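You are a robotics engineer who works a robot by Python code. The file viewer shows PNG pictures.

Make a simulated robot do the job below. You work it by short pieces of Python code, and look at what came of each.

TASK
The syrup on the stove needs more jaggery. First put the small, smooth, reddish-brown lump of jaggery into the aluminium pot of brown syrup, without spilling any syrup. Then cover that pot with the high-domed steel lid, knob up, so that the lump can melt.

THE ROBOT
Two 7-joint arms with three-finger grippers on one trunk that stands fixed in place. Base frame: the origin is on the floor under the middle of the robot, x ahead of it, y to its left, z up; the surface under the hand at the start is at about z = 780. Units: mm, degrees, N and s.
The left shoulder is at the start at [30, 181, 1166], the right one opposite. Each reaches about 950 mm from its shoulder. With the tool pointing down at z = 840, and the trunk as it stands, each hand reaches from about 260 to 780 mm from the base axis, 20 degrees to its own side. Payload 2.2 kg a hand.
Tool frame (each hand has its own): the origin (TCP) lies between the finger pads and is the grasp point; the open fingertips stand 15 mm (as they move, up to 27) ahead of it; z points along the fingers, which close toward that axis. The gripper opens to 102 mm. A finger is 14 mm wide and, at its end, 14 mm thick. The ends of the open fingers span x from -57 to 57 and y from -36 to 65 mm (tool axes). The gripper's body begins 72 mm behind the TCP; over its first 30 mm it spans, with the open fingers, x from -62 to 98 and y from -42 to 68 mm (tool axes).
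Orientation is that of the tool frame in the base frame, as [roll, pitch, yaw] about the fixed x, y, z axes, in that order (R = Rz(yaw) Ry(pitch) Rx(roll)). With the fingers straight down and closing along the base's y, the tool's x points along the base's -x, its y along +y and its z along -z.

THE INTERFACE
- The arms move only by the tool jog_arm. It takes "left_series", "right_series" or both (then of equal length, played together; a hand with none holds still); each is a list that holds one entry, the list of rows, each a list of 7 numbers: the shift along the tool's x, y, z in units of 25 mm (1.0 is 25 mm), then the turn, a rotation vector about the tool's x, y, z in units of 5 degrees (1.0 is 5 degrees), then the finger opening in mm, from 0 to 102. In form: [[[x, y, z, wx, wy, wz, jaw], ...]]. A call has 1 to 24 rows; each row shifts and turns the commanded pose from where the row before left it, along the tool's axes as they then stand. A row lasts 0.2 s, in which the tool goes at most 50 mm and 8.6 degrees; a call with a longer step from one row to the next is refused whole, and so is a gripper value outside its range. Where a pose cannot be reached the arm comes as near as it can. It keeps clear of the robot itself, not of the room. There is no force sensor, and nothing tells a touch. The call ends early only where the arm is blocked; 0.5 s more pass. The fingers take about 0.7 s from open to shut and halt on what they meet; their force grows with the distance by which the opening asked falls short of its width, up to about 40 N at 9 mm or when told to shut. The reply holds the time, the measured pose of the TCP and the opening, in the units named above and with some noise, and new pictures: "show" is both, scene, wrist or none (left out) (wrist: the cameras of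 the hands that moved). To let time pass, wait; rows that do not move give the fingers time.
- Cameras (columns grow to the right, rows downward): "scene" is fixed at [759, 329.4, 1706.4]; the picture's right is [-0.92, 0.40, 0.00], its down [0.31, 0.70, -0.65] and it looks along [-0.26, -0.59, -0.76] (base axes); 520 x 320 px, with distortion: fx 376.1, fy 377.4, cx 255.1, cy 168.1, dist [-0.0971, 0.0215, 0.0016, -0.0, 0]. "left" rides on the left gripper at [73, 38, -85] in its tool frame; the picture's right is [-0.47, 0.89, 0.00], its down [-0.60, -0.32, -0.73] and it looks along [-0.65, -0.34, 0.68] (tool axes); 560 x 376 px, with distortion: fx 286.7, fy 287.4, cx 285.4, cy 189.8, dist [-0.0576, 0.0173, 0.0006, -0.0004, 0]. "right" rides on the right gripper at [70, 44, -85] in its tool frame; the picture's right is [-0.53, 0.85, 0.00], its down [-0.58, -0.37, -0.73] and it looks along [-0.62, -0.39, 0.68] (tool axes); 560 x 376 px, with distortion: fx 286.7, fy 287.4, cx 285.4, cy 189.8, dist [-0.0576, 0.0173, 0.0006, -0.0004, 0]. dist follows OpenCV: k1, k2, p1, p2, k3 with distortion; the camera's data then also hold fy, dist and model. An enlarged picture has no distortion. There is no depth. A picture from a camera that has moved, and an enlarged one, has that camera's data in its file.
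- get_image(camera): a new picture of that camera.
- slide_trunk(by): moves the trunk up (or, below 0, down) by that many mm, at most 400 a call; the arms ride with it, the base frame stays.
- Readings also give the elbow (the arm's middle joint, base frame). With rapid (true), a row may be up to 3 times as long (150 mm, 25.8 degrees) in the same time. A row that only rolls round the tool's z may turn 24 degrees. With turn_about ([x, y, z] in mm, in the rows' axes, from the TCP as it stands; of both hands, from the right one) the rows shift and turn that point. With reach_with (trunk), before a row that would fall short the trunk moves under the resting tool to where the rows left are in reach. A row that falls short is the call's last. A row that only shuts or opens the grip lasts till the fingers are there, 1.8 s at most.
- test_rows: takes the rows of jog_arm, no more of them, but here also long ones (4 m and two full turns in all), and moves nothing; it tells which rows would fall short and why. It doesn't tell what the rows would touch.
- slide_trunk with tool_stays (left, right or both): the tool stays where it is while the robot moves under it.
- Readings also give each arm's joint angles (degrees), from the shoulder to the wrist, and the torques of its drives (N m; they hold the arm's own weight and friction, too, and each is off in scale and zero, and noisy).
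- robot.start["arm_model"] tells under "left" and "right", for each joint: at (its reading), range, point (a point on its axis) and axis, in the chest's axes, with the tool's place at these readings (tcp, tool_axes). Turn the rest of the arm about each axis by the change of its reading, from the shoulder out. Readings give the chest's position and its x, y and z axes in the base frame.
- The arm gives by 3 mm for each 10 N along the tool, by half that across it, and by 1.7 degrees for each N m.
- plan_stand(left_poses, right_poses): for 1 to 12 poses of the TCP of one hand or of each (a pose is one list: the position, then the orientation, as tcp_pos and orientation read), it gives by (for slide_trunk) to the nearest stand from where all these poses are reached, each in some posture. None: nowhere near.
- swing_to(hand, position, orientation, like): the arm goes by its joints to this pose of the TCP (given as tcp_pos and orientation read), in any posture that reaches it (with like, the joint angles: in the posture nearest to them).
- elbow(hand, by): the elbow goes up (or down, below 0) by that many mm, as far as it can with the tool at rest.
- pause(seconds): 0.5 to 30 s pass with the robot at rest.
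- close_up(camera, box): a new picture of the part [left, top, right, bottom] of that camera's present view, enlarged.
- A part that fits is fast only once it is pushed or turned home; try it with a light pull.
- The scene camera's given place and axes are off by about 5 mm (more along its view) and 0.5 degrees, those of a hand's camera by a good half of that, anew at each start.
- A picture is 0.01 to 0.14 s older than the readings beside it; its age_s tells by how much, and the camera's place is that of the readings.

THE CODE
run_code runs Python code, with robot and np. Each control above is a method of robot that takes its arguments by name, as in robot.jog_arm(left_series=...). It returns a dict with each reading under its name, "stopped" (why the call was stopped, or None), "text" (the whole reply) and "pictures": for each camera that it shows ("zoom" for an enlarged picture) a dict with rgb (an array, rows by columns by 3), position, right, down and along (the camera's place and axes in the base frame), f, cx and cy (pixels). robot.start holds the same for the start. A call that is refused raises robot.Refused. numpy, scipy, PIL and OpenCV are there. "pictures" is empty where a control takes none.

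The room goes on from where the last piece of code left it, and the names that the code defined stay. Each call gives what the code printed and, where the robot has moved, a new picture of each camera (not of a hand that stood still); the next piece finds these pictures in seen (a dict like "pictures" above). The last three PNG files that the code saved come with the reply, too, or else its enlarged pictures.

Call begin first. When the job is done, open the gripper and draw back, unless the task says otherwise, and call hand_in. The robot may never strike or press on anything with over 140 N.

Request:
begin()

```text
The code runs in /workdir/runs/start0.
time_s: 0.0
left_tcp_pos: [490.2, 71.2, 1227.6]
left_orientation: [-180.0, 0.0, -180.0]
left_grip_width: 99.7
left_joint angles: [-24.0, 16.3, 8.1, 87.9, -18.8, 76.8, 29.7]
left_joint torques: [-7.61, -17.09, -8.69, -10.24, 0.05, -0.02, -0.09]
left_elbow: [182.0, 232.1, 1503.0]
right_tcp_pos: [534.8, -383.1, 1240.3]
right_orientation: [180.0, -0.2, 180.0]
right_grip_width: 99.5
right_joint angles: [9.5, 14.3, 11.0, 67.3, -19.9, 84.3, -8.1]
right_joint torques: [-5.06, -17.82, -14.34, -7.83, -0.03, -0.04, -0.09]
right_elbow: [190.8, -321.4, 1471.6]
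trunk travel left (down, up): [-250.0, 290.0]
chest position: [2.9, -0.4, 1164.7]
chest axes: [[1.0, -0.0002, -0.0029], [0.0002, 1.0, 0.0009], [0.0029, -0.0009, 1.0]]
at 0 s; pictures: scene, right, left
```

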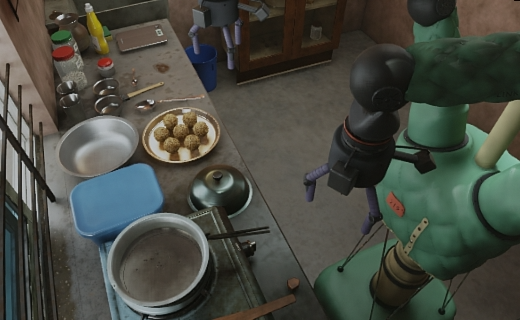

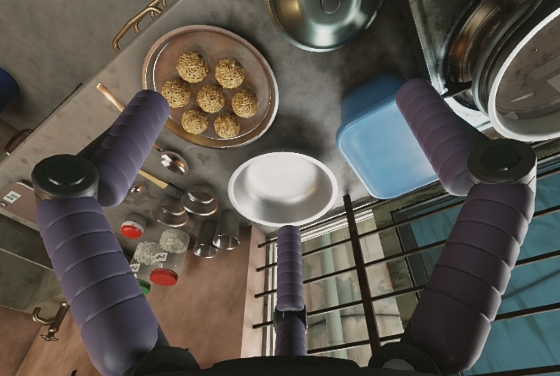

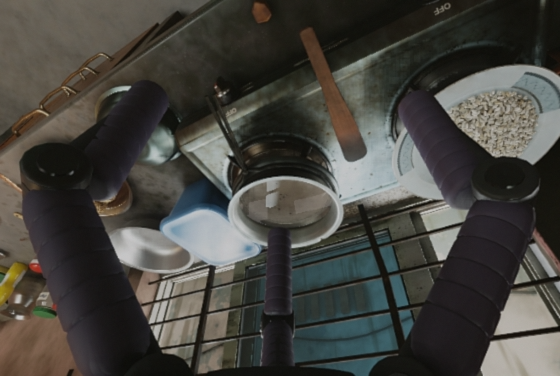

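```python
import numpy as np, cv2
from PIL import Image
print(robot.start.keys())
for k,v in robot.start['pictures'].items():
    print(k,{a:b for a,b in v.items() if a!='rgb'})
print(robot.start['arm_model'])
r=robot.close_up(camera='scene',box=[80,150,320,320])
Image.fromarray(r['pictures']['zoom']['rgb']).save('a.png')
print({a:b for a,b in r['pictures']['zoom'].items() if a!='rgb'}, r['pictures']['zoom']['rgb'].shape)
r=robot.close_up(camera='left',box=[190,0,400,140])
Image.fromarray(r['pictures']['zoom']['rgb']).save('b.png')
r=robot.close_up(camera='scene',box=[40,0,280,170])
Image.fromarray(r['pictures']['zoom']['rgb']).save('c.png')
```

```text
dict_keys(['stopped', 'text', 'time_s', 'left_tcp_pos', 'left_orientation', 'left_grip_width', 'left_joint angles', 'left_joint torques', 'left_elbow', 'right_tcp_pos', 'right_orientation', 'right_grip_width', 'right_joint angles', 'right_joint torques', 'right_elbow', 'trunk travel left (down, up)', 'chest position', 'chest axes', 'pictures', 'arm_model'])
scene {'position': array([ 759. ,  329.4, 1706.4]), 'right': array([-0.916 ,  0.4011,  0.    ]), 'down': array([ 0.3062,  0.6992, -0.646 ]), 'along': array([-0.2591, -0.5918, -0.7633]), 'f': 376.1, 'cx': 255.1, 'cy': 168.1, 'fy': 377.4, 'dist': array([-0.0971,  0.0215,  0.0016, -0.    ,  0.    ]), 'model': 'radial', 'age_s': 0.033}
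right {'position': array([ 465. , -340. , 1326.2]), 'right': array([0.5349, 0.8449, 0.0016]), 'down': array([ 0.5761, -0.3661,  0.7309]), 'along': array([ 0.6181, -0.39  , -0.6826]), 'f': 286.7, 'cx': 285.4, 'cy': 189.8, 'fy': 287.4, 'dist': array([-0.0576,  0.0173,  0.0006, -0.0004,  0.    ]), 'model': 'radial', 'age_s': 0.036}
left {'position': array([ 418.1,  109.6, 1314.9]), 'right': array([ 4.652e-01,  8.852e-01, -3.000e-04]), 'down': array([ 0.604 , -0.3173,  0.731 ]), 'along': array([ 0.647 , -0.3403, -0.6823]), 'f': 286.7, 'cx': 285.4, 'cy': 189.8, 'fy': 287.4, 'dist': array([-0.0576,  0.0173,  0.0006, -0.0004,  0.    ]), 'model': 'radial', 'age_s': 0.031}
{'left': {'at': [-23.97, 16.3, 8.11, 87.88, -18.82, 76.77, 29.74], 'range': [[-129.0, 129.0], [-84.0, 118.0], [-26.0, 95.0], [2.0, 147.0], [-164.0, 164.0], [-115.0, 115.0], [-172.0, 172.0]], 'point': [[27.1, 124.7, -156.0], [26.6, 182.3, 1.3], [74.1, 224.0, 177.5], [175.9, 234.5, 338.7], [282.6, 187.6, 349.0], [481.5, 74.0, 296.2], [481.8, 74.0, 226.2]], 'axis': [[-0.0027, 0.3437, 0.9391], [0.4071, 0.8581, -0.3129], [0.4071, 0.8581, -0.3129], [0.4071, 0.8581, -0.3129], [-0.8462, 0.4833, 0.2245], [0.4963, 0.8682, 0.0016], [-0.0047, 0.0009, 1.0]], 'slides': [False, False, False, False, False, False, False], 'tcp': [482.5, 73.8, 67.7], 'tool_axes': [[-1.0, 0.0003, -0.0047], [0.0003, 1.0, -0.0009], [0.0047, -0.0009, -1.0]]}, 'right': {'at': [9.5, 14.3, 10.96, 67.26, -19.85, 84.27, -8.07], 'range': [[-129.0, 129.0], [-84.0, 118.0], [-26.0, 95.0], [2.0, 147.0], [-164.0, 164.0], [-115.0, 115.0], [-172.0, 172.0]], 'point': [[27.1, -122.9, -155.8], [26.6, -180.2, 1.6], [71.7, -249.4, 169.6], [184.0, -319.5, 307.3], [294.5, -348.3, 332.4], [526.2, -381.1, 310.1], [526.5, -381.2, 240.1]], 'axis': [[0.0027, 0.3421, -0.9397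], [0.1641, 0.9268, 0.3379], [0.1641, 0.9268, 0.3379], [0.1641, 0.9268, 0.3379], [0.9856, -0.1399, -0.0949], [0.1406, 0.9901, -0.0002], [0.0049, -0.0009, -1.0]], 'slides': [False, False, False, False, False, False, False], 'tcp': [527.3, -381.4, 81.6], 'tool_axes': [[-1.0, 0.0002, -0.0049], [0.0002, 1.0, -0.0009], [0.0049, -0.0009, -1.0]]}}
{'position': array([ 759. ,  329.4, 1706.4]), 'right': array([-0.916 ,  0.4011,  0.    ]), 'down': array([ 0.3062,  0.6992, -0.646 ]), 'along': array([-0.2591, -0.5918, -0.7633]), 'f': 689.2, 'cx': 365.6, 'cy': 33.9, 'age_s': 0.033} (321, 520, 3)
at 0 s; pictures: a.png, b.png, c.png
```

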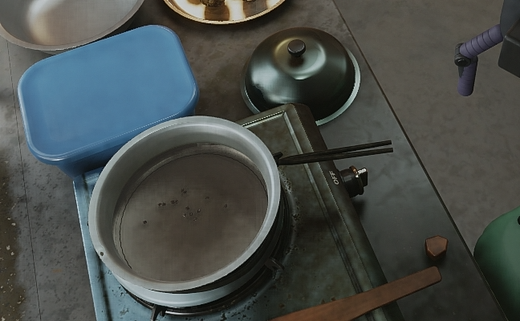

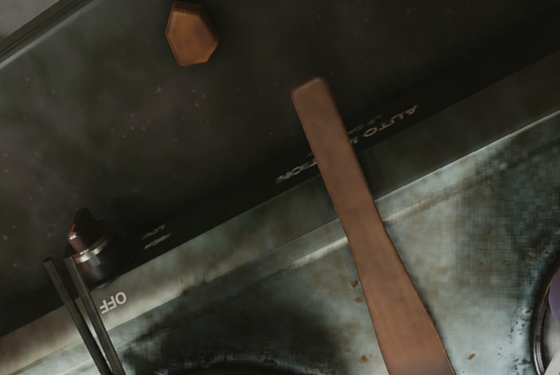

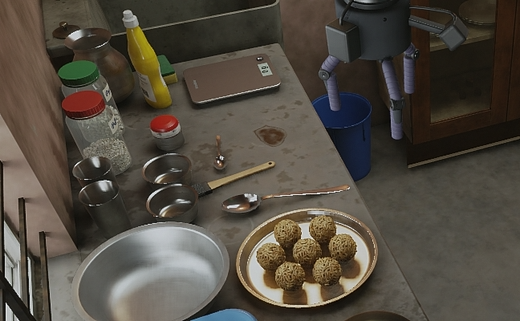

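```python
from scipy.spatial.transform import Rotation as Rot
def Kd(c):
    K=np.array([[c['f'],0,c['cx']],[0,c.get('fy',c['f']),c['cy']],[0,0,1.]])
    d=np.array(c['dist'],float) if 'dist' in c else np.zeros(5)
    return K,d
def Rc(c): return np.array([c['right'],c['down'],c['along']],float).T
def ray(c,px):
    K,d=Kd(c)
    u=cv2.undistortPointsIter(np.array([[px]],float),K,d,None,None,(3,50,1e-9))[0,0]
    v=Rc(c)@np.array([u[0],u[1],1.]); return np.array(c['position'],float),v/np.linalg.norm(v)
def onz(c,px,z):
    o,v=ray(c,px); return o+v*(z-o[2])/v[2]
def proj(c,P):
    K,d=Kd(c); P=np.atleast_2d(np.array(P,float))
    q=(P-c['position'])@Rc(c)
    return cv2.projectPoints(q,np.zeros(3),np.zeros(3),K,d)[0][:,0]
def tri(*obs):
    A=np.zeros((3,3));b=np.zeros(3);rs=[]
    for c,px in obs:
        o,v=ray(c,px);M=np.eye(3)-np.outer(v,v);A+=M;b+=M@o;rs.append((o,M))
    p=np.linalg.solve(A,b)
    return p.round(1),[round(float(np.linalg.norm(M@(p-o))),1) for o,M in rs]
S=robot.start['pictures']
print('lump',tri((S['scene'],(293,284)),(S['left'],(261,12))))
print('knob',tri((S['scene'],(216.5,175.5)),(S['right'],(331,3))))
print('spat end',tri((S['scene'],(295,298)),(S['left'],(306,31))))
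print('handle end',tri((S['scene'],(269,229)),(S['left'],(211,97))))
for px in [(195,192),(252,193),(220,217)]: print(onz(S['scene'],px,780))
for k in S: Image.fromarray(S[k]['rgb']).resize((S[k]['rgb'].shape[1]*2,S[k]['rgb'].shape[0]*2),Image.LANCZOS).save(k+'.png')
```

```text
lump (array([518. ,  14.3, 803.1]), [1.5, 1.5])
knob (array([ 589. , -342. ,  867.3]), [2.4, 2.4])
spat end (array([551.2,  73.5, 885.5]), [2.1, 2.1])
handle end (array([547.3, -74.5, 952.1]), [0.6, 0.6])
[ 651.98817987 -375.17433556  780.        ]
[ 493.07404986 -301.63267109  780.        ]
[ 612.79954054 -259.5388333   780.        ]
at 0 s; pictures: scene.png, right.png, left.png
```

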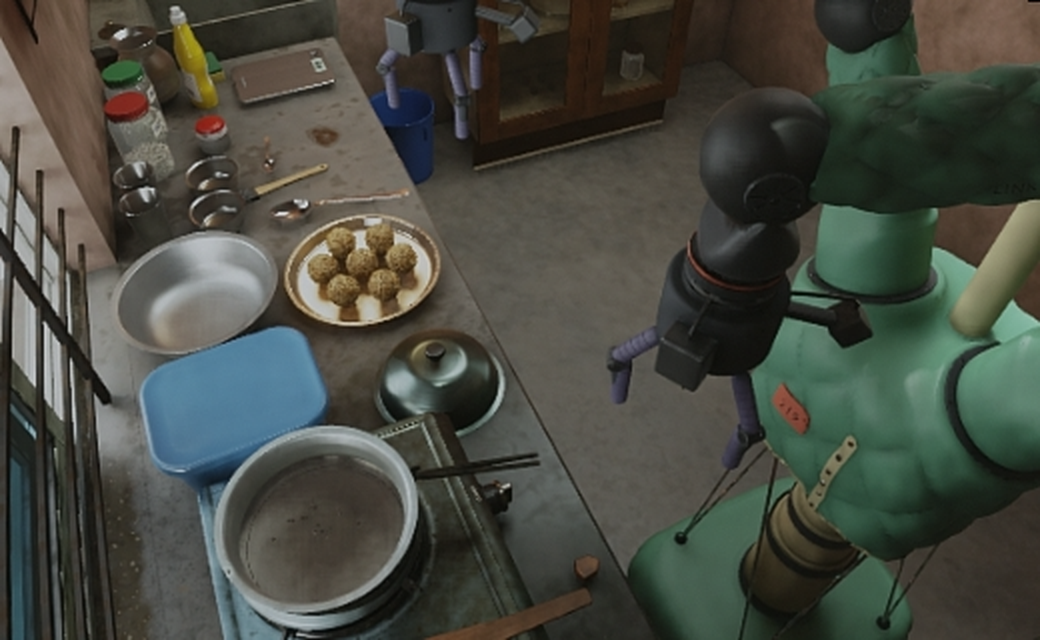

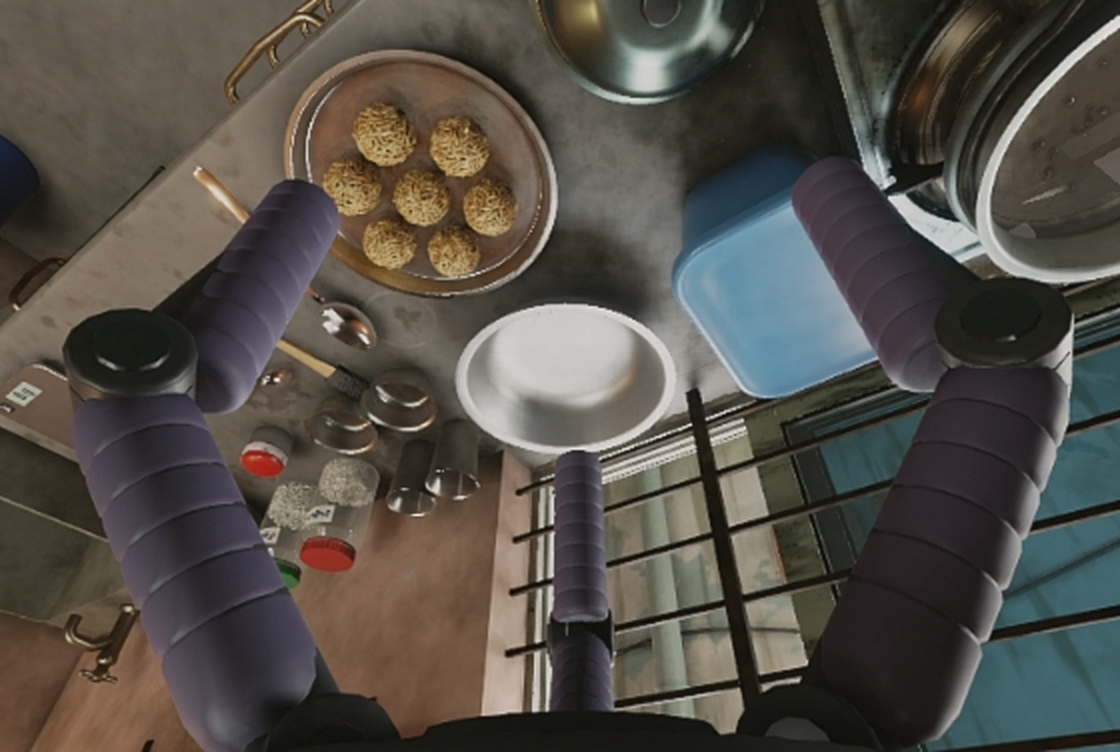

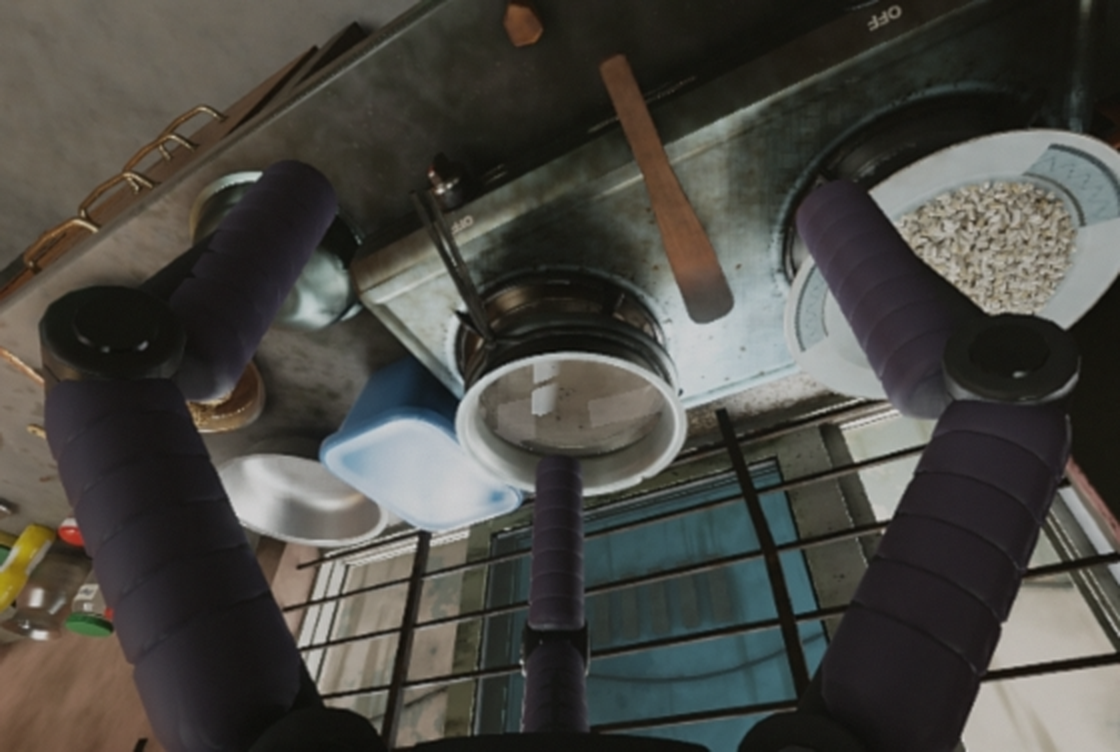

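```python
Z={}
def zoom(cam,box,name,scale=2):
    r=robot.close_up(camera=cam,box=box); c=r['pictures']['zoom']; Z[name]=c
    im=Image.fromarray(c['rgb']); im.resize((im.width*scale,im.height*scale),Image.LANCZOS).save(name+'.png'); return c
zoom('scene',[95,200,235,320],'p1')
zoom('left',[205,140,365,260],'p2')
zoom('right',[400,0,560,160],'p3')
```

```text
at 0 s; pictures: p1.png, p2.png, p3.png
```

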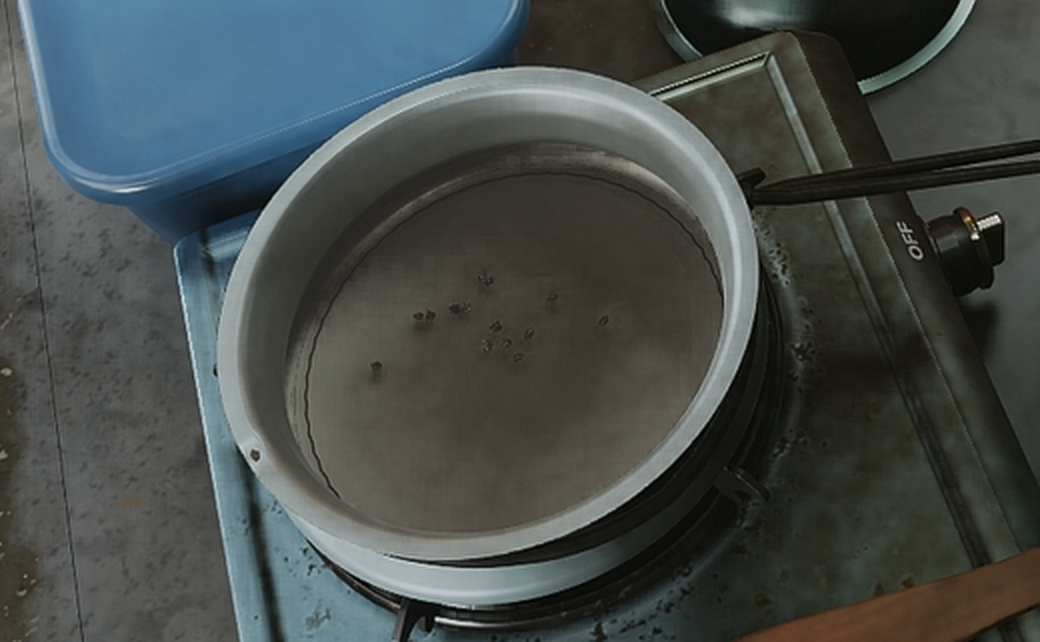

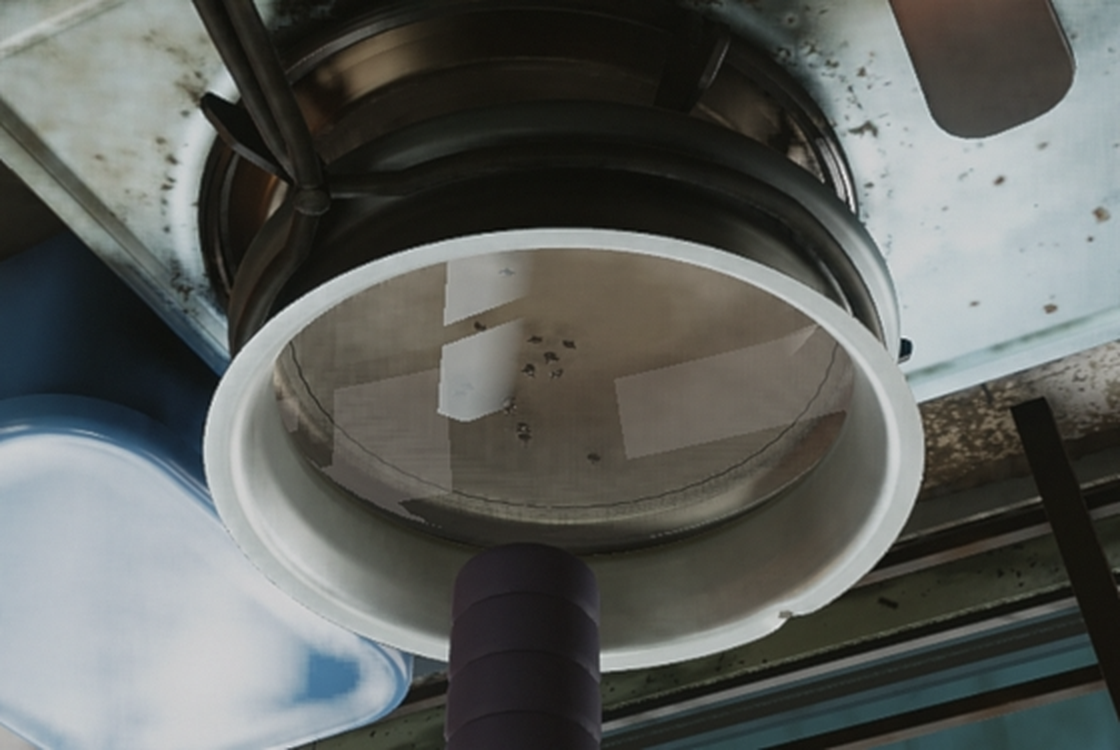

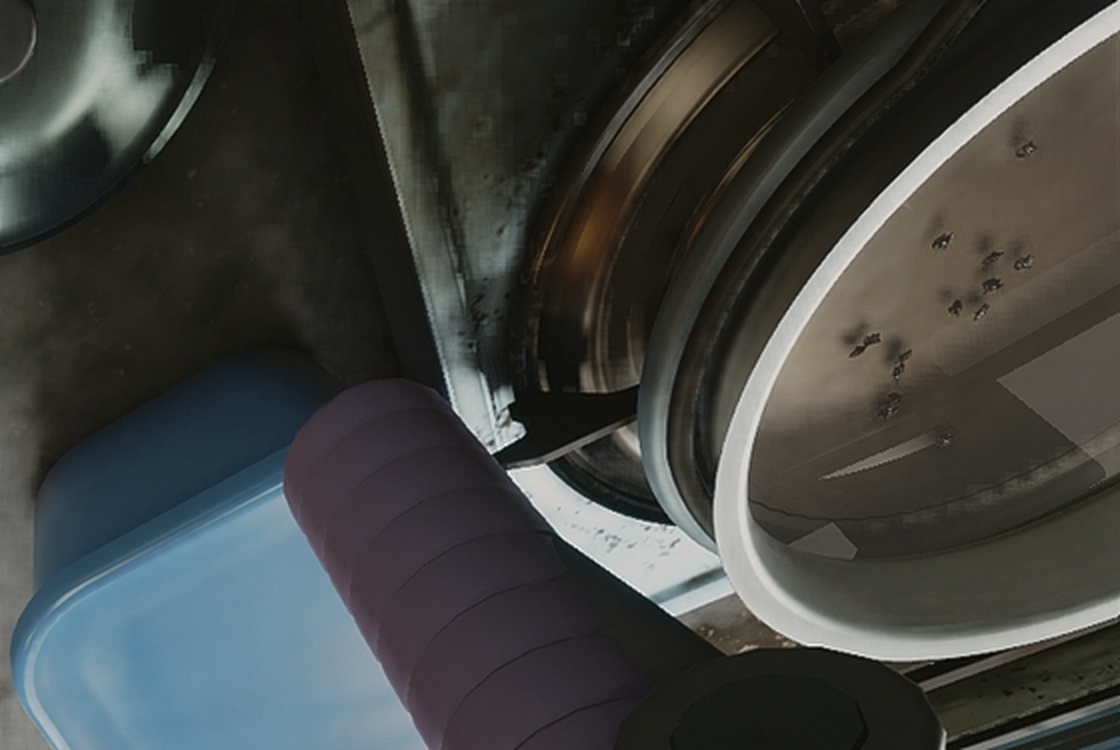

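```python
from scipy.optimize import least_squares
def h(pts,s=2): return [((x+.5)/s-.5,(y+.5)/s-.5) for x,y in pts]
def fitcirc(obs,x0,fix={}):
    def res(p):
        p=p.copy()
        for k,v in fix.items(): p[k]=v
        out=[]
        for c,pts in obs:
            for px in pts:
                q=onz(c,px,p[2]); out.append(np.hypot(q[0]-p[0],q[1]-p[1])-p[3])
        return np.array(out)
    s=least_squares(res,np.array(x0,float)); return s.x.round(1),s.fun.round(1)
rim1=h([(217,360),(240,255),(320,148),(420,88),(530,66),(640,90),(720,160),(759,265),(735,380),(660,475),(560,538),(440,561),(330,538),(250,465)])
rim2=h([(204,450),(230,365),(300,285),(420,243),(560,228),(700,245),(820,295),(900,370),(924,450),(895,540),(700,657),(400,651),(290,595),(225,520)])
rim3=h([(714,520),(735,410),(800,295),(900,178),(1000,85),(1100,8),(740,595),(800,643),(900,660),(1000,648),(1100,615)])
print(fitcirc([(Z['p1'],rim1),(Z['p2'],rim2),(Z['p3'],rim3)],[750,-80,1000,100]))
print(fitcirc([(Z['p2'],rim2),(Z['p3'],rim3)],[750,-80,1000,100]))
print(fitcirc([(Z['p1'],rim1),(Z['p2'],rim2)],[750,-80,1000,100]))
print('speck',tri((Z['p1'],h([(376,369)])[0]),(Z['p2'],h([(594,458)])[0]),(Z['p3'],h([(944,439)])[0])))
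print('speck',tri((Z['p1'],h([(603,321)])[0]),(Z['p2'],h([(507,272)])[0]),(Z['p3'],h([(1026,149)])[0])))
print('chip',tri((Z['p1'],h([(255,455)])[0]),(Z['p2'],h([(785,615)])[0])))
```

```text
(array([802.4, -96.3, 976.1, 110. ]), array([-2.9, -3.1, -1.9, -0.7,  0.6,  0.6, -0.4,  1.6,  2.1,  0.9,  0.8,
       -0.1, -0.5, -2.5, -3.9, -4.7, -1.7, -4.1, -4.3, -2.9, -1. ,  1.7,
        3.5,  5.7,  6.4,  3.9,  0.1, -3.2,  4. ,  4.2,  3.3,  2.1,  2. ,
        2.3,  2.8,  1.7, -0.8, -3.5, -8. ]))
(array([806.2, -97.2, 973.5, 110.4]), array([-2.5, -3.3, -0.4, -3. , -3.5, -2.5, -0.9,  1.5,  3.1,  5.2,  6.1,
        4.5,  1. , -2. ,  1.7,  2.6,  2.4,  2. ,  2.5,  3.3,  0.2, -0.8,
       -3. , -5.2, -9.1]))
(array([800.2, -91.4, 982.9, 108.5]), array([-0.4, -0.6,  0.3,  0.8,  1.2,  0.2, -1.6, -0.1,  0.5, -0.3,  0.2,
        0.2,  0.6, -0.6, -0.8, -0.4,  3. ,  0.4, -0.6, -0.7, -0.5,  0. ,
        0. ,  0.5,  0.1,  0.8, -0.6, -1.7]))
speck (array([ 861.5, -115. ,  917.3]), [3.0, 5.0, 3.5])
speck (array([765.6, -97.2, 916.8]), [3.1, 4.6, 3.1])
chip (array([900.3, -60.6, 981.9]), [0.7, 0.7])
at 0 s; pictures: none, as the robot has not moved
```

```python
last=dict(robot.start)
def RR(o): return Rot.from_euler('xyz',o,degrees=True)
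def pose(hand): return np.array(last[hand+'_tcp_pos'],float),RR(last[hand+'_orientation'])
JAW={'left':100.,'right':100.}
def mkrows(p0,R0,p1,R1,jaw,v=25,w=5,ease=True,n=None):
    d=np.linalg.norm(p1-p0); rv=(R0.inv()*R1).as_rotvec(); a=np.degrees(np.linalg.norm(rv))
    k=1.5 if ease else 1
    if n is None: n=max(1,int(np.ceil(k*max(d/v,a/w))))
    s=np.linspace(0,1,n+1)
    if ease: s=3*s**2-2*s**3
    rows=[]
    for i in range(n):
        Ri=R0*Rot.from_rotvec(rv*s[i])
        t=Ri.inv().apply((p1-p0)*(s[i+1]-s[i]))/25
        ww=np.degrees(rv*(s[i+1]-s[i]))/5
        rows.append([float(x) for x in list(t)+list(ww)+[jaw]])
    return rows
def upd(r):
    global last
    last.update({k:v for k,v in r.items() if k!='pictures'})
    if r.get('stopped'): print('STOPPED',r['stopped'])
    return r
def rep(hand):
    print(hand,last[hand+'_tcp_pos'],last[hand+'_orientation'],'grip',last[hand+'_grip_width'],'q',last[hand+'_joint angles'],'elb',last[hand+'_elbow'])
def play(hand,rows,**kw):
    for i in range(0,len(rows),24):
        r=upd(robot.jog_arm(**{hand+'_series':[rows[i:i+24]]},show='none',**kw))
        if r.get('stopped'): print(r['text']); break
    return r
def goto(hand,p,R=None,jaw=None,v=25,w=5,test=False,ease=True):
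    p0,R0=pose(hand)
    if R is None: R=R0
    if jaw is None: jaw=JAW[hand]
    rows=mkrows(p0,R0,np.array(p,float),R,jaw,v,w,ease)
    if test:
        rows=mkrows(p0,R0,np.array(p,float),R,jaw,n=min(24,len(rows)),ease=False)
        print(robot.test_rows(**{hand+'_series':[rows]})['text']); return
    JAW[hand]=jaw
    r=play(hand,rows); rep(hand); return r
def grip(hand,jaw,n=1):
    JAW[hand]=jaw
    r=play(hand,[[0,0,0,0,0,0,float(jaw)]]*n); rep(hand); return r
DOWN=RR([180,0,180])
def pic(cam,name=None,scale=2):
    r=robot.get_image(camera=cam); c=r['pictures'][cam]
    if name:
        Z[name]=c; im=Image.fromarray(c['rgb']); im.resize((im.width*scale,im.height*scale),Image.LANCZOS).save(name+'.png')
    return c
goto('right',[470,-340,1040],DOWN,test=True)
goto('left',[420,60,1000],DOWN,test=True)
```

```text
every row is in reach
every row is in reach
at 0 s; pictures: scene
```

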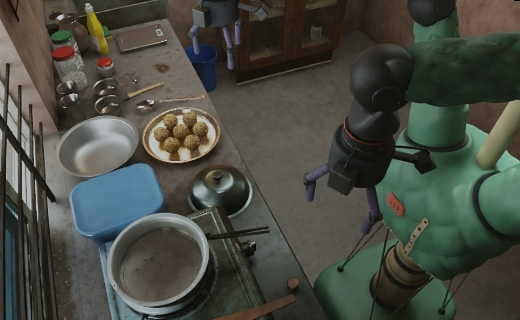

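```python
goto('right',[470,-340,1040],DOWN,v=35)
goto('left',[430,60,1000],DOWN,v=35)
c=pic('right'); px=proj(c,[[585,-340,830]])[0]; print(px)
zoom('right',[px[0]-100,max(0,px[1]-70),px[0]+100,max(0,px[1]-70)+140],'l1')
c=pic('left'); px=proj(c,[[518,14,800]])[0]; print(px)
zoom('left',[px[0]-50,max(0,px[1]-35),px[0]+50,max(0,px[1]-35)+70],'j1',1)
```

```text
right [468.5, -339.4, 1042.9] [-179.9, 0.2, 180.0] grip 99.5 q [14.2, 3.7, 28.6, 93.1, -25.0, 51.9, 0.9] elb [167.7, -323.2, 1457.9]
left [428.5, 61.7, 1002.3] [179.9, 0.0, -180.0] grip 99.7 q [-18.9, 15.5, 26.1, 106.2, -28.7, 42.6, 42.0] elb [220.5, 221.9, 1464.8]
[337.26094429 110.91197365]
[285.88547919 114.10535535]
at 6 s; pictures: scene, right, left, l1.png, j1.png
```

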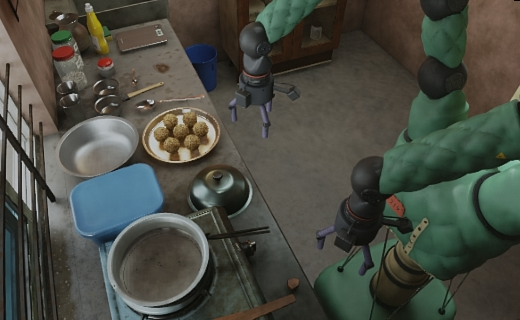

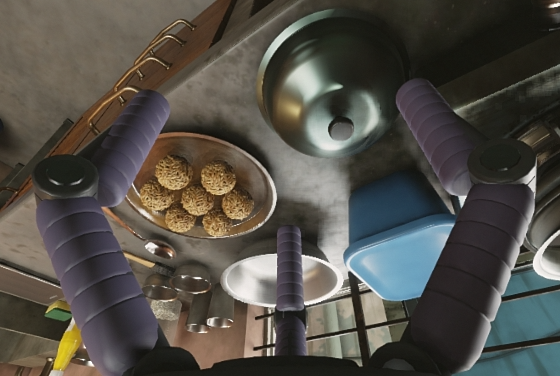

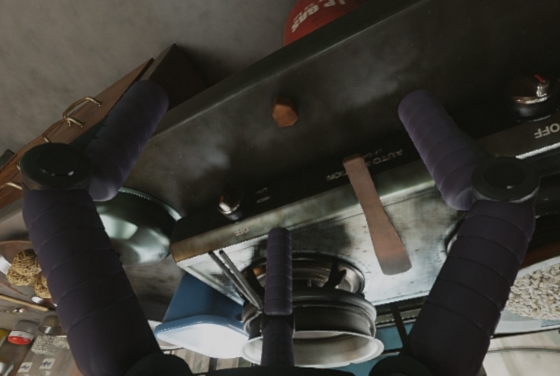

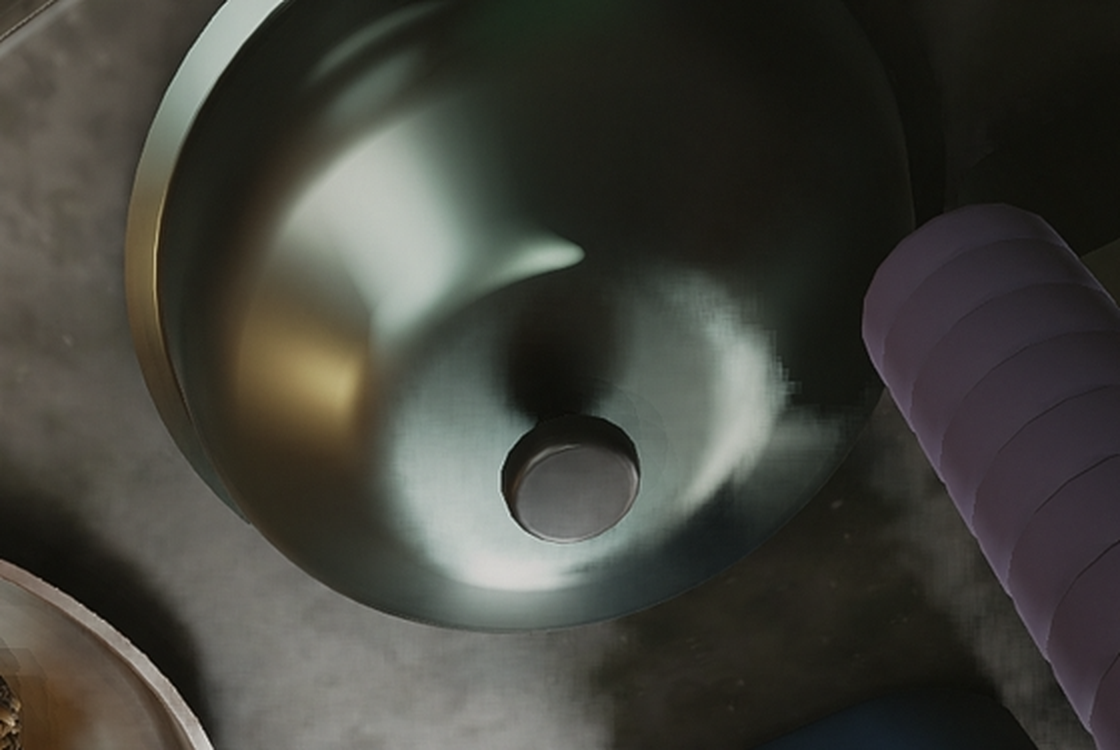

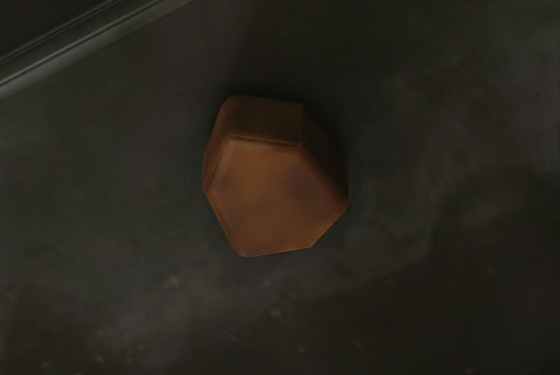

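```python
def tilt(th,az=0,ps=0): return Rot.from_euler('z',az,degrees=True)*Rot.from_euler('y',-th,degrees=True)*Rot.from_euler('z',ps,degrees=True)*DOWN
AM=robot.start['arm_model']
def fk(hand,q,dz=0,allpts=False):
    m=AM[hand]; R=np.eye(3); t=np.zeros(3); pts=[]
    for i in range(7):
        p=np.array(m['point'][i]); a=np.array(m['axis'][i]); a=a/np.linalg.norm(a)
        pts.append(R@p+t)
        Ri=Rot.from_rotvec(a*np.radians(q[i]-m['at'][i])).as_matrix()
        t=R@(p-Ri@p)+t; R=R@Ri
    C=np.array(last['chest axes']).T; c0=np.array(last['chest position'])+[0,0,dz]
    P=C@(R@np.array(m['tcp'])+t)+c0; RT=Rot.from_matrix(C@R@np.array(m['tool_axes']).T)
    if allpts: return P,RT,[C@p+c0 for p in pts]
    return P,RT
def ik(hand,p,R,q0=None,dz=0):
    if q0 is None: q0=last[hand+'_joint angles']
    rg=np.array(AM[hand]['range']); q0=np.clip(np.array(q0,float),rg[:,0]+2.1,rg[:,1]-2.1)
    def f(q):
        P,RT=fk(hand,q,dz); return np.r_[P-p,np.degrees((RT.inv()*R).as_rotvec())*4,(q-q0)*0.01]
    s=least_squares(f,q0,bounds=(rg[:,0]+2,rg[:,1]-2)); return s.x.round(0),round(float(np.linalg.norm(s.fun[:6])),1)
for hd in('left','right'):
    P,RT=fk(hd,last[hd+'_joint angles']); print(P.round(1),RT.as_euler('xyz',degrees=True).round(1),last[hd+'_tcp_pos'])
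print(last['chest position'])
for th in (0,10,15,20,25,30):
    print(th,[ik('right',np.array([802,-93,z]),tilt(th,6),dz=dz) for z,dz in((1062,0),(1062,100),(1100,100))])
    print('   ',robot.plan_stand(right_poses=[[802,-93,z]+list(tilt(th,6).as_euler('xyz',degrees=True)) for z in (1062,1100)])['text'])
goto('right',[430,-350,900],tilt(20,10),test=True)
```

```text
[ 426.    62.3 1005.7] [ 1.8e+02  1.0e-01 -1.8e+02] [428.5, 61.7, 1002.3]
[ 465.5 -338.  1046.5] [-179.9    0.4  179.9] [468.8, -339.0, 1043.2]
[2.7, -0.4, 1164.7]
0 [(array([ -9.,  83., -11.,  18., -20.,  86.,   3.]), 43.7), (array([ -7.,  91., -11.,  18., -20.,  79.,   3.]), 36.9), (array([ -8.,  88., -11.,  18., -20.,  82.,   3.]), 38.4)]
    by: None
10 [(array([ -9.,  84., -11.,  18., -20.,  81.,   3.]), 15.5), (array([ -7.,  91., -11.,  18., -21.,  74.,   3.]), 8.8), (array([ -8.,  88., -11.,  18., -20.,  77.,   3.]), 10.2)]
    by: None
15 [(array([ -9.,  83., -11.,  18., -21.,  78.,   3.]), 1.4), (array([ -7.,  79.,  -2.,  28., -22.,  63.,   6.]), 0.0), (array([ -8.,  78.,  -3.,  26., -21.,  67.,   5.]), 0.0)]
    by: None
20 [(array([ -9.,  66.,   3.,  34., -23.,  62.,   8.]), 0.0), (array([ -6.,  69.,   7.,  37., -25.,  52.,  10.]), 0.0), (array([ -7.,  67.,   6.,  37., -24.,  55.,   9.]), 0.0)]
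    by: None
25 [(array([ -9.,  58.,   9.,  42., -25.,  52.,  11.]), 0.0), (array([ -6.,  62.,  12.,  43., -28.,  42.,  13.]), 0.0), (array([ -7.,  60.,  11.,  43., -27.,  45.,  12.]), 0.0)]
    by: 100.0
30 [(array([ -9.,  52.,  14.,  47., -28.,  43.,  14.]), 0.0), (array([ -6.,  57.,  17.,  47., -33.,  34.,  18.]), 0.0), (array([ -7.,  55.,  16.,  47., -31.,  37.,  17.]), 0.0)]
    by: 100.0
every row is in reach
at 6 s; pictures: scene
```

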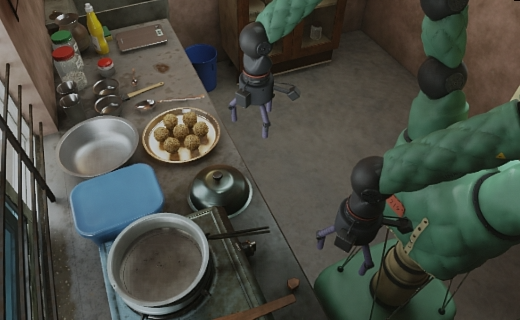

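```python
goto('right',[450,-350,900],tilt(20,10),v=30)
c=pic('right'); px=proj(c,[[585,-340,855]])[0]; print(px)
zoom('right',[px[0]-60,max(0,px[1]-40),px[0]+60,max(0,px[1]-40)+80],'l2')
zoom('scene',[175,155,265,225],'l3')
```

```text
right [450.7, -350.9, 897.7] [179.8, 19.8, -170.1] grip 99.5 q [28.9, 4.9, 41.0, 102.4, -30.9, 7.6, -12.7] elb [187.6, -359.1, 1408.4]
[341.1531005  191.31511001]
at 8 s; pictures: scene, right, l2.png, l3.png
```

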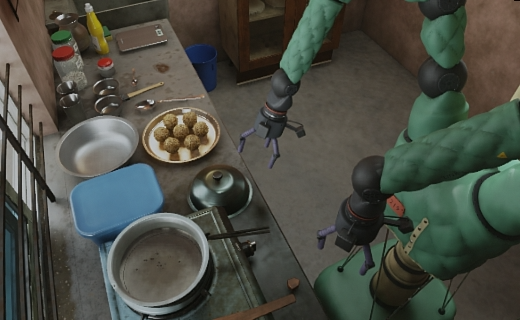

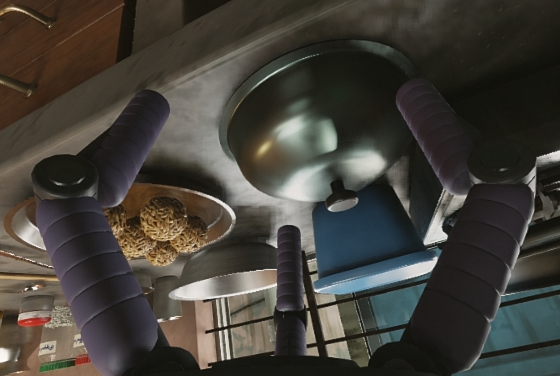

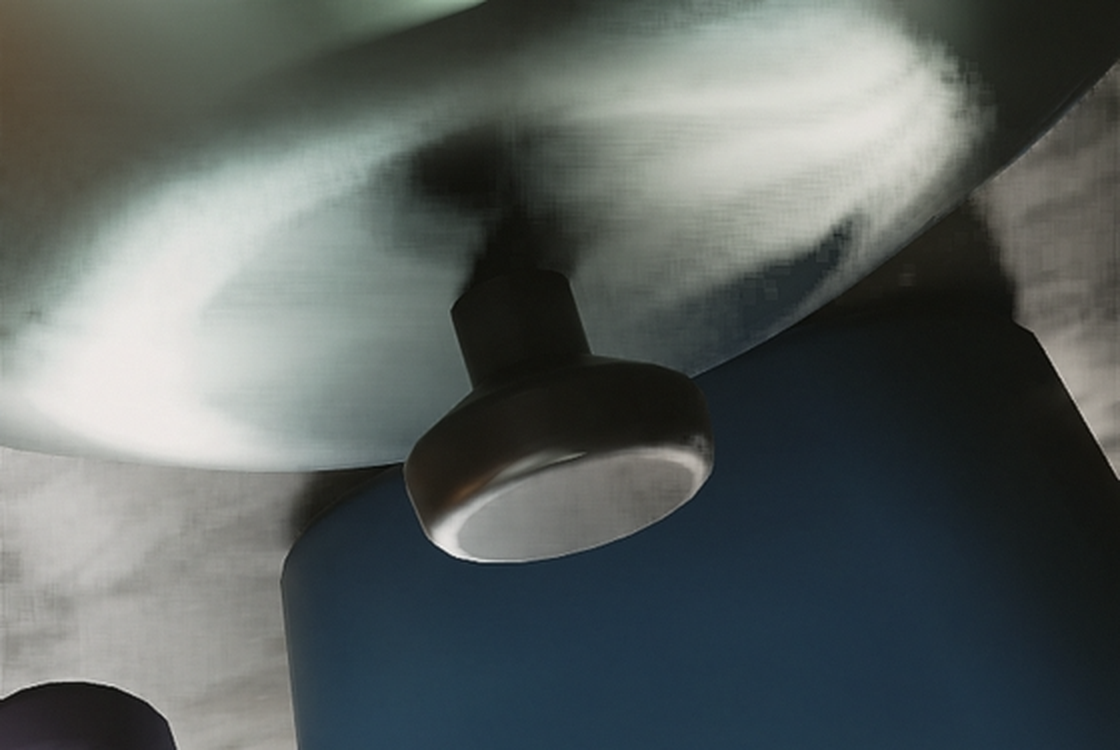

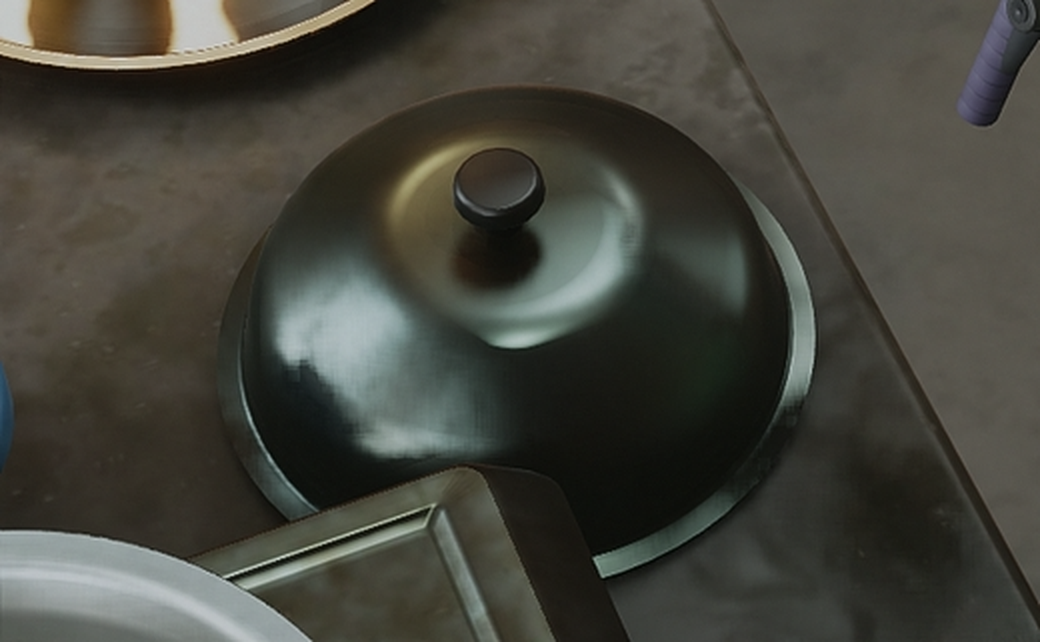

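```python
top=tri((Z['l1'],h([(574,494)])[0]),(Z['l2'],h([(577,503)])[0]))
print(top, tri((Z['l1'],h([(574,494)])[0]),(Z['l2'],h([(577,503)])[0]),(Z['l3'],h([(499,179)])[0])))
kt=top[0]
c=Z['l2']
def onaxis(c,px,ctr):
    o,v=ray(c,px); n=ctr-o; n[2]=0; n/=np.linalg.norm(n)
    P=o+v*((ctr-o)@n)/(v@n); s=np.array([-n[1],n[0],0]); return round(float((P-ctr)@s),1),round(float(P[2]),1)
for px in [(404,470),(700,385),(425,535),(714,460),(471,392),(590,352),(451,310),(570,280)]:
    print(px,onaxis(c,h([px])[0],kt))
c=seen['right']; Z['l2f']=c
Image.fromarray(c['rgb']).resize((1120,752),Image.LANCZOS).save('a.png')
r1=h([(229,0),(175,72),(140,160),(125,260),(138,360),(180,450),(245,520)])
r3=h([(218,360),(232,290),(232,440),(285,517),(606,577),(700,535),(780,455),(816,340),(795,245),(750,190)])
print(fitcirc([(Z['l1'],r1),(Z['l3'],r3)],[585,-340,785,100]))
print(fitcirc([(Z['l3'],r3)],[585,-340,785,100],{2:782}))
zoom('right',[210,25,430,175],'l4')
```

```text
(array([ 588.2, -341.5,  866.6]), [0.2, 0.2]) (array([ 584.5, -341.1,  869.1]), [1.5, 1.1, 0.8])
(404, 470) (-15.0, 858.6)
(700, 385) (13.9, 858.6)
(425, 535) (-14.7, 865.6)
(714, 460) (13.0, 866.2)
(471, 392) (-6.8, 852.8)
(590, 352) (5.1, 852.2)
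(451, 310) (-6.4, 843.8)
(570, 280) (5.3, 844.4)
(array([ 584.5, -338.3,  789.7,   99.2]), array([-1.2, -0.1, -0. ,  0.3,  0.6,  0.5, -0.1, -0.5, -0.1, -0.3,  0.2,
       -0. ,  0.5,  0.2, -0.3,  0.4, -0.4]))
(array([ 583. , -343.5,  785. ,   99.9]), array([-0.2,  0.2, -0.1,  0.2, -0.3,  0.3, -0. , -0.3,  0.5, -0.3]))
at 8 s; pictures: a.png, l4.png
```

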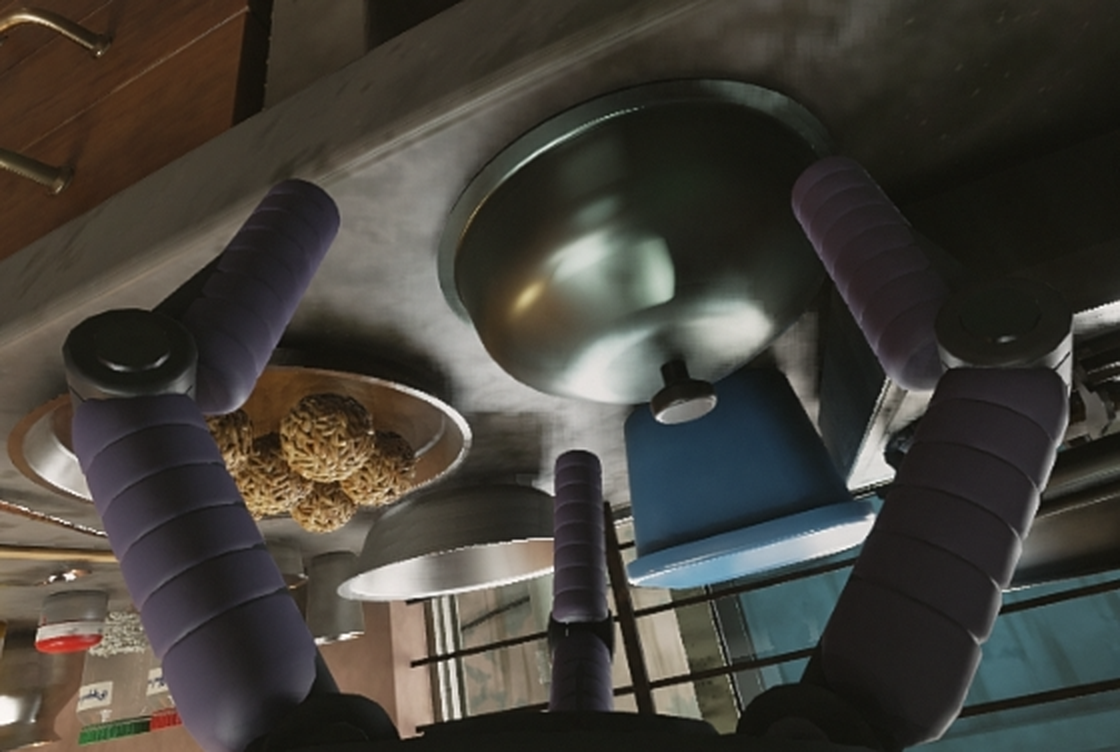

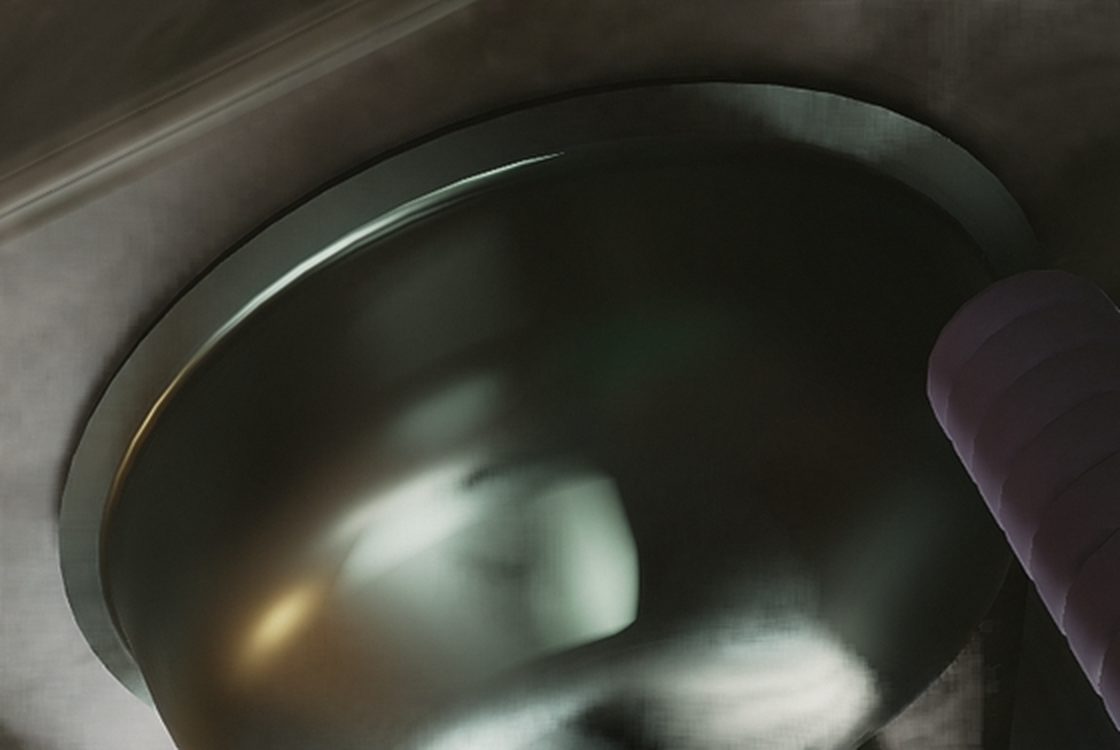

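```python
s2=h([(275,385),(325,465),(420,522),(600,554),(700,532),(800,475),(850,405)])
s1=h([(285,400),(303,300),(380,195),(520,142),(640,165),(705,225)])
print(fitcirc([(Z['p1'],s1),(Z['p2'],s2)],[800,-92,940,95]))
print(fitcirc([(Z['p1'],s1),(Z['p2'],s2)],[800,-92,940,95],{0:800.2,1:-91.4}))
goto('right',[440,-300,960],DOWN)
px=proj(S['scene'],[pose('right')[0]])[0]
zoom('scene',[px[0]-45,px[1]-45,px[0]+45,px[1]+20],'g1')
grip('right',28,2)
zoom('scene',[px[0]-45,px[1]-45,px[0]+45,px[1]+20],'g2')
pic('right','g3')
G_pose=pose('right')
```

```text
(array([800.1, -91. , 942.6,  93.8]), array([-0.6, -0.2,  3.7,  2.5,  1. , -0.3, -1.5, -2.7, -3.4,  1.5,  0.5,
       -0.1, -0.3]))
(array([  800. , -8781.8,   942.4,    93.7]), array([-0.7, -0.4,  3.4,  2.4,  1. , -0.2, -1.7, -2.9, -3.5,  1.5,  0.6,
        0.2,  0.1]))
right [438.0, -300.3, 961.3] [-179.9, 0.3, 179.8] grip 99.5 q [14.1, 1.3, 41.2, 96.1, -31.1, 40.2, 9.8] elb [186.6, -320.2, 1434.4]
right [438.5, -299.9, 959.7] [-180.0, 0.1, 179.8] grip 25.5 q [14.1, 1.6, 41.1, 95.8, -30.9, 40.4, 9.6] elb [186.7, -318.8, 1435.0]
at 12 s; pictures: scene, right, g1.png, g2.png, g3.png
```

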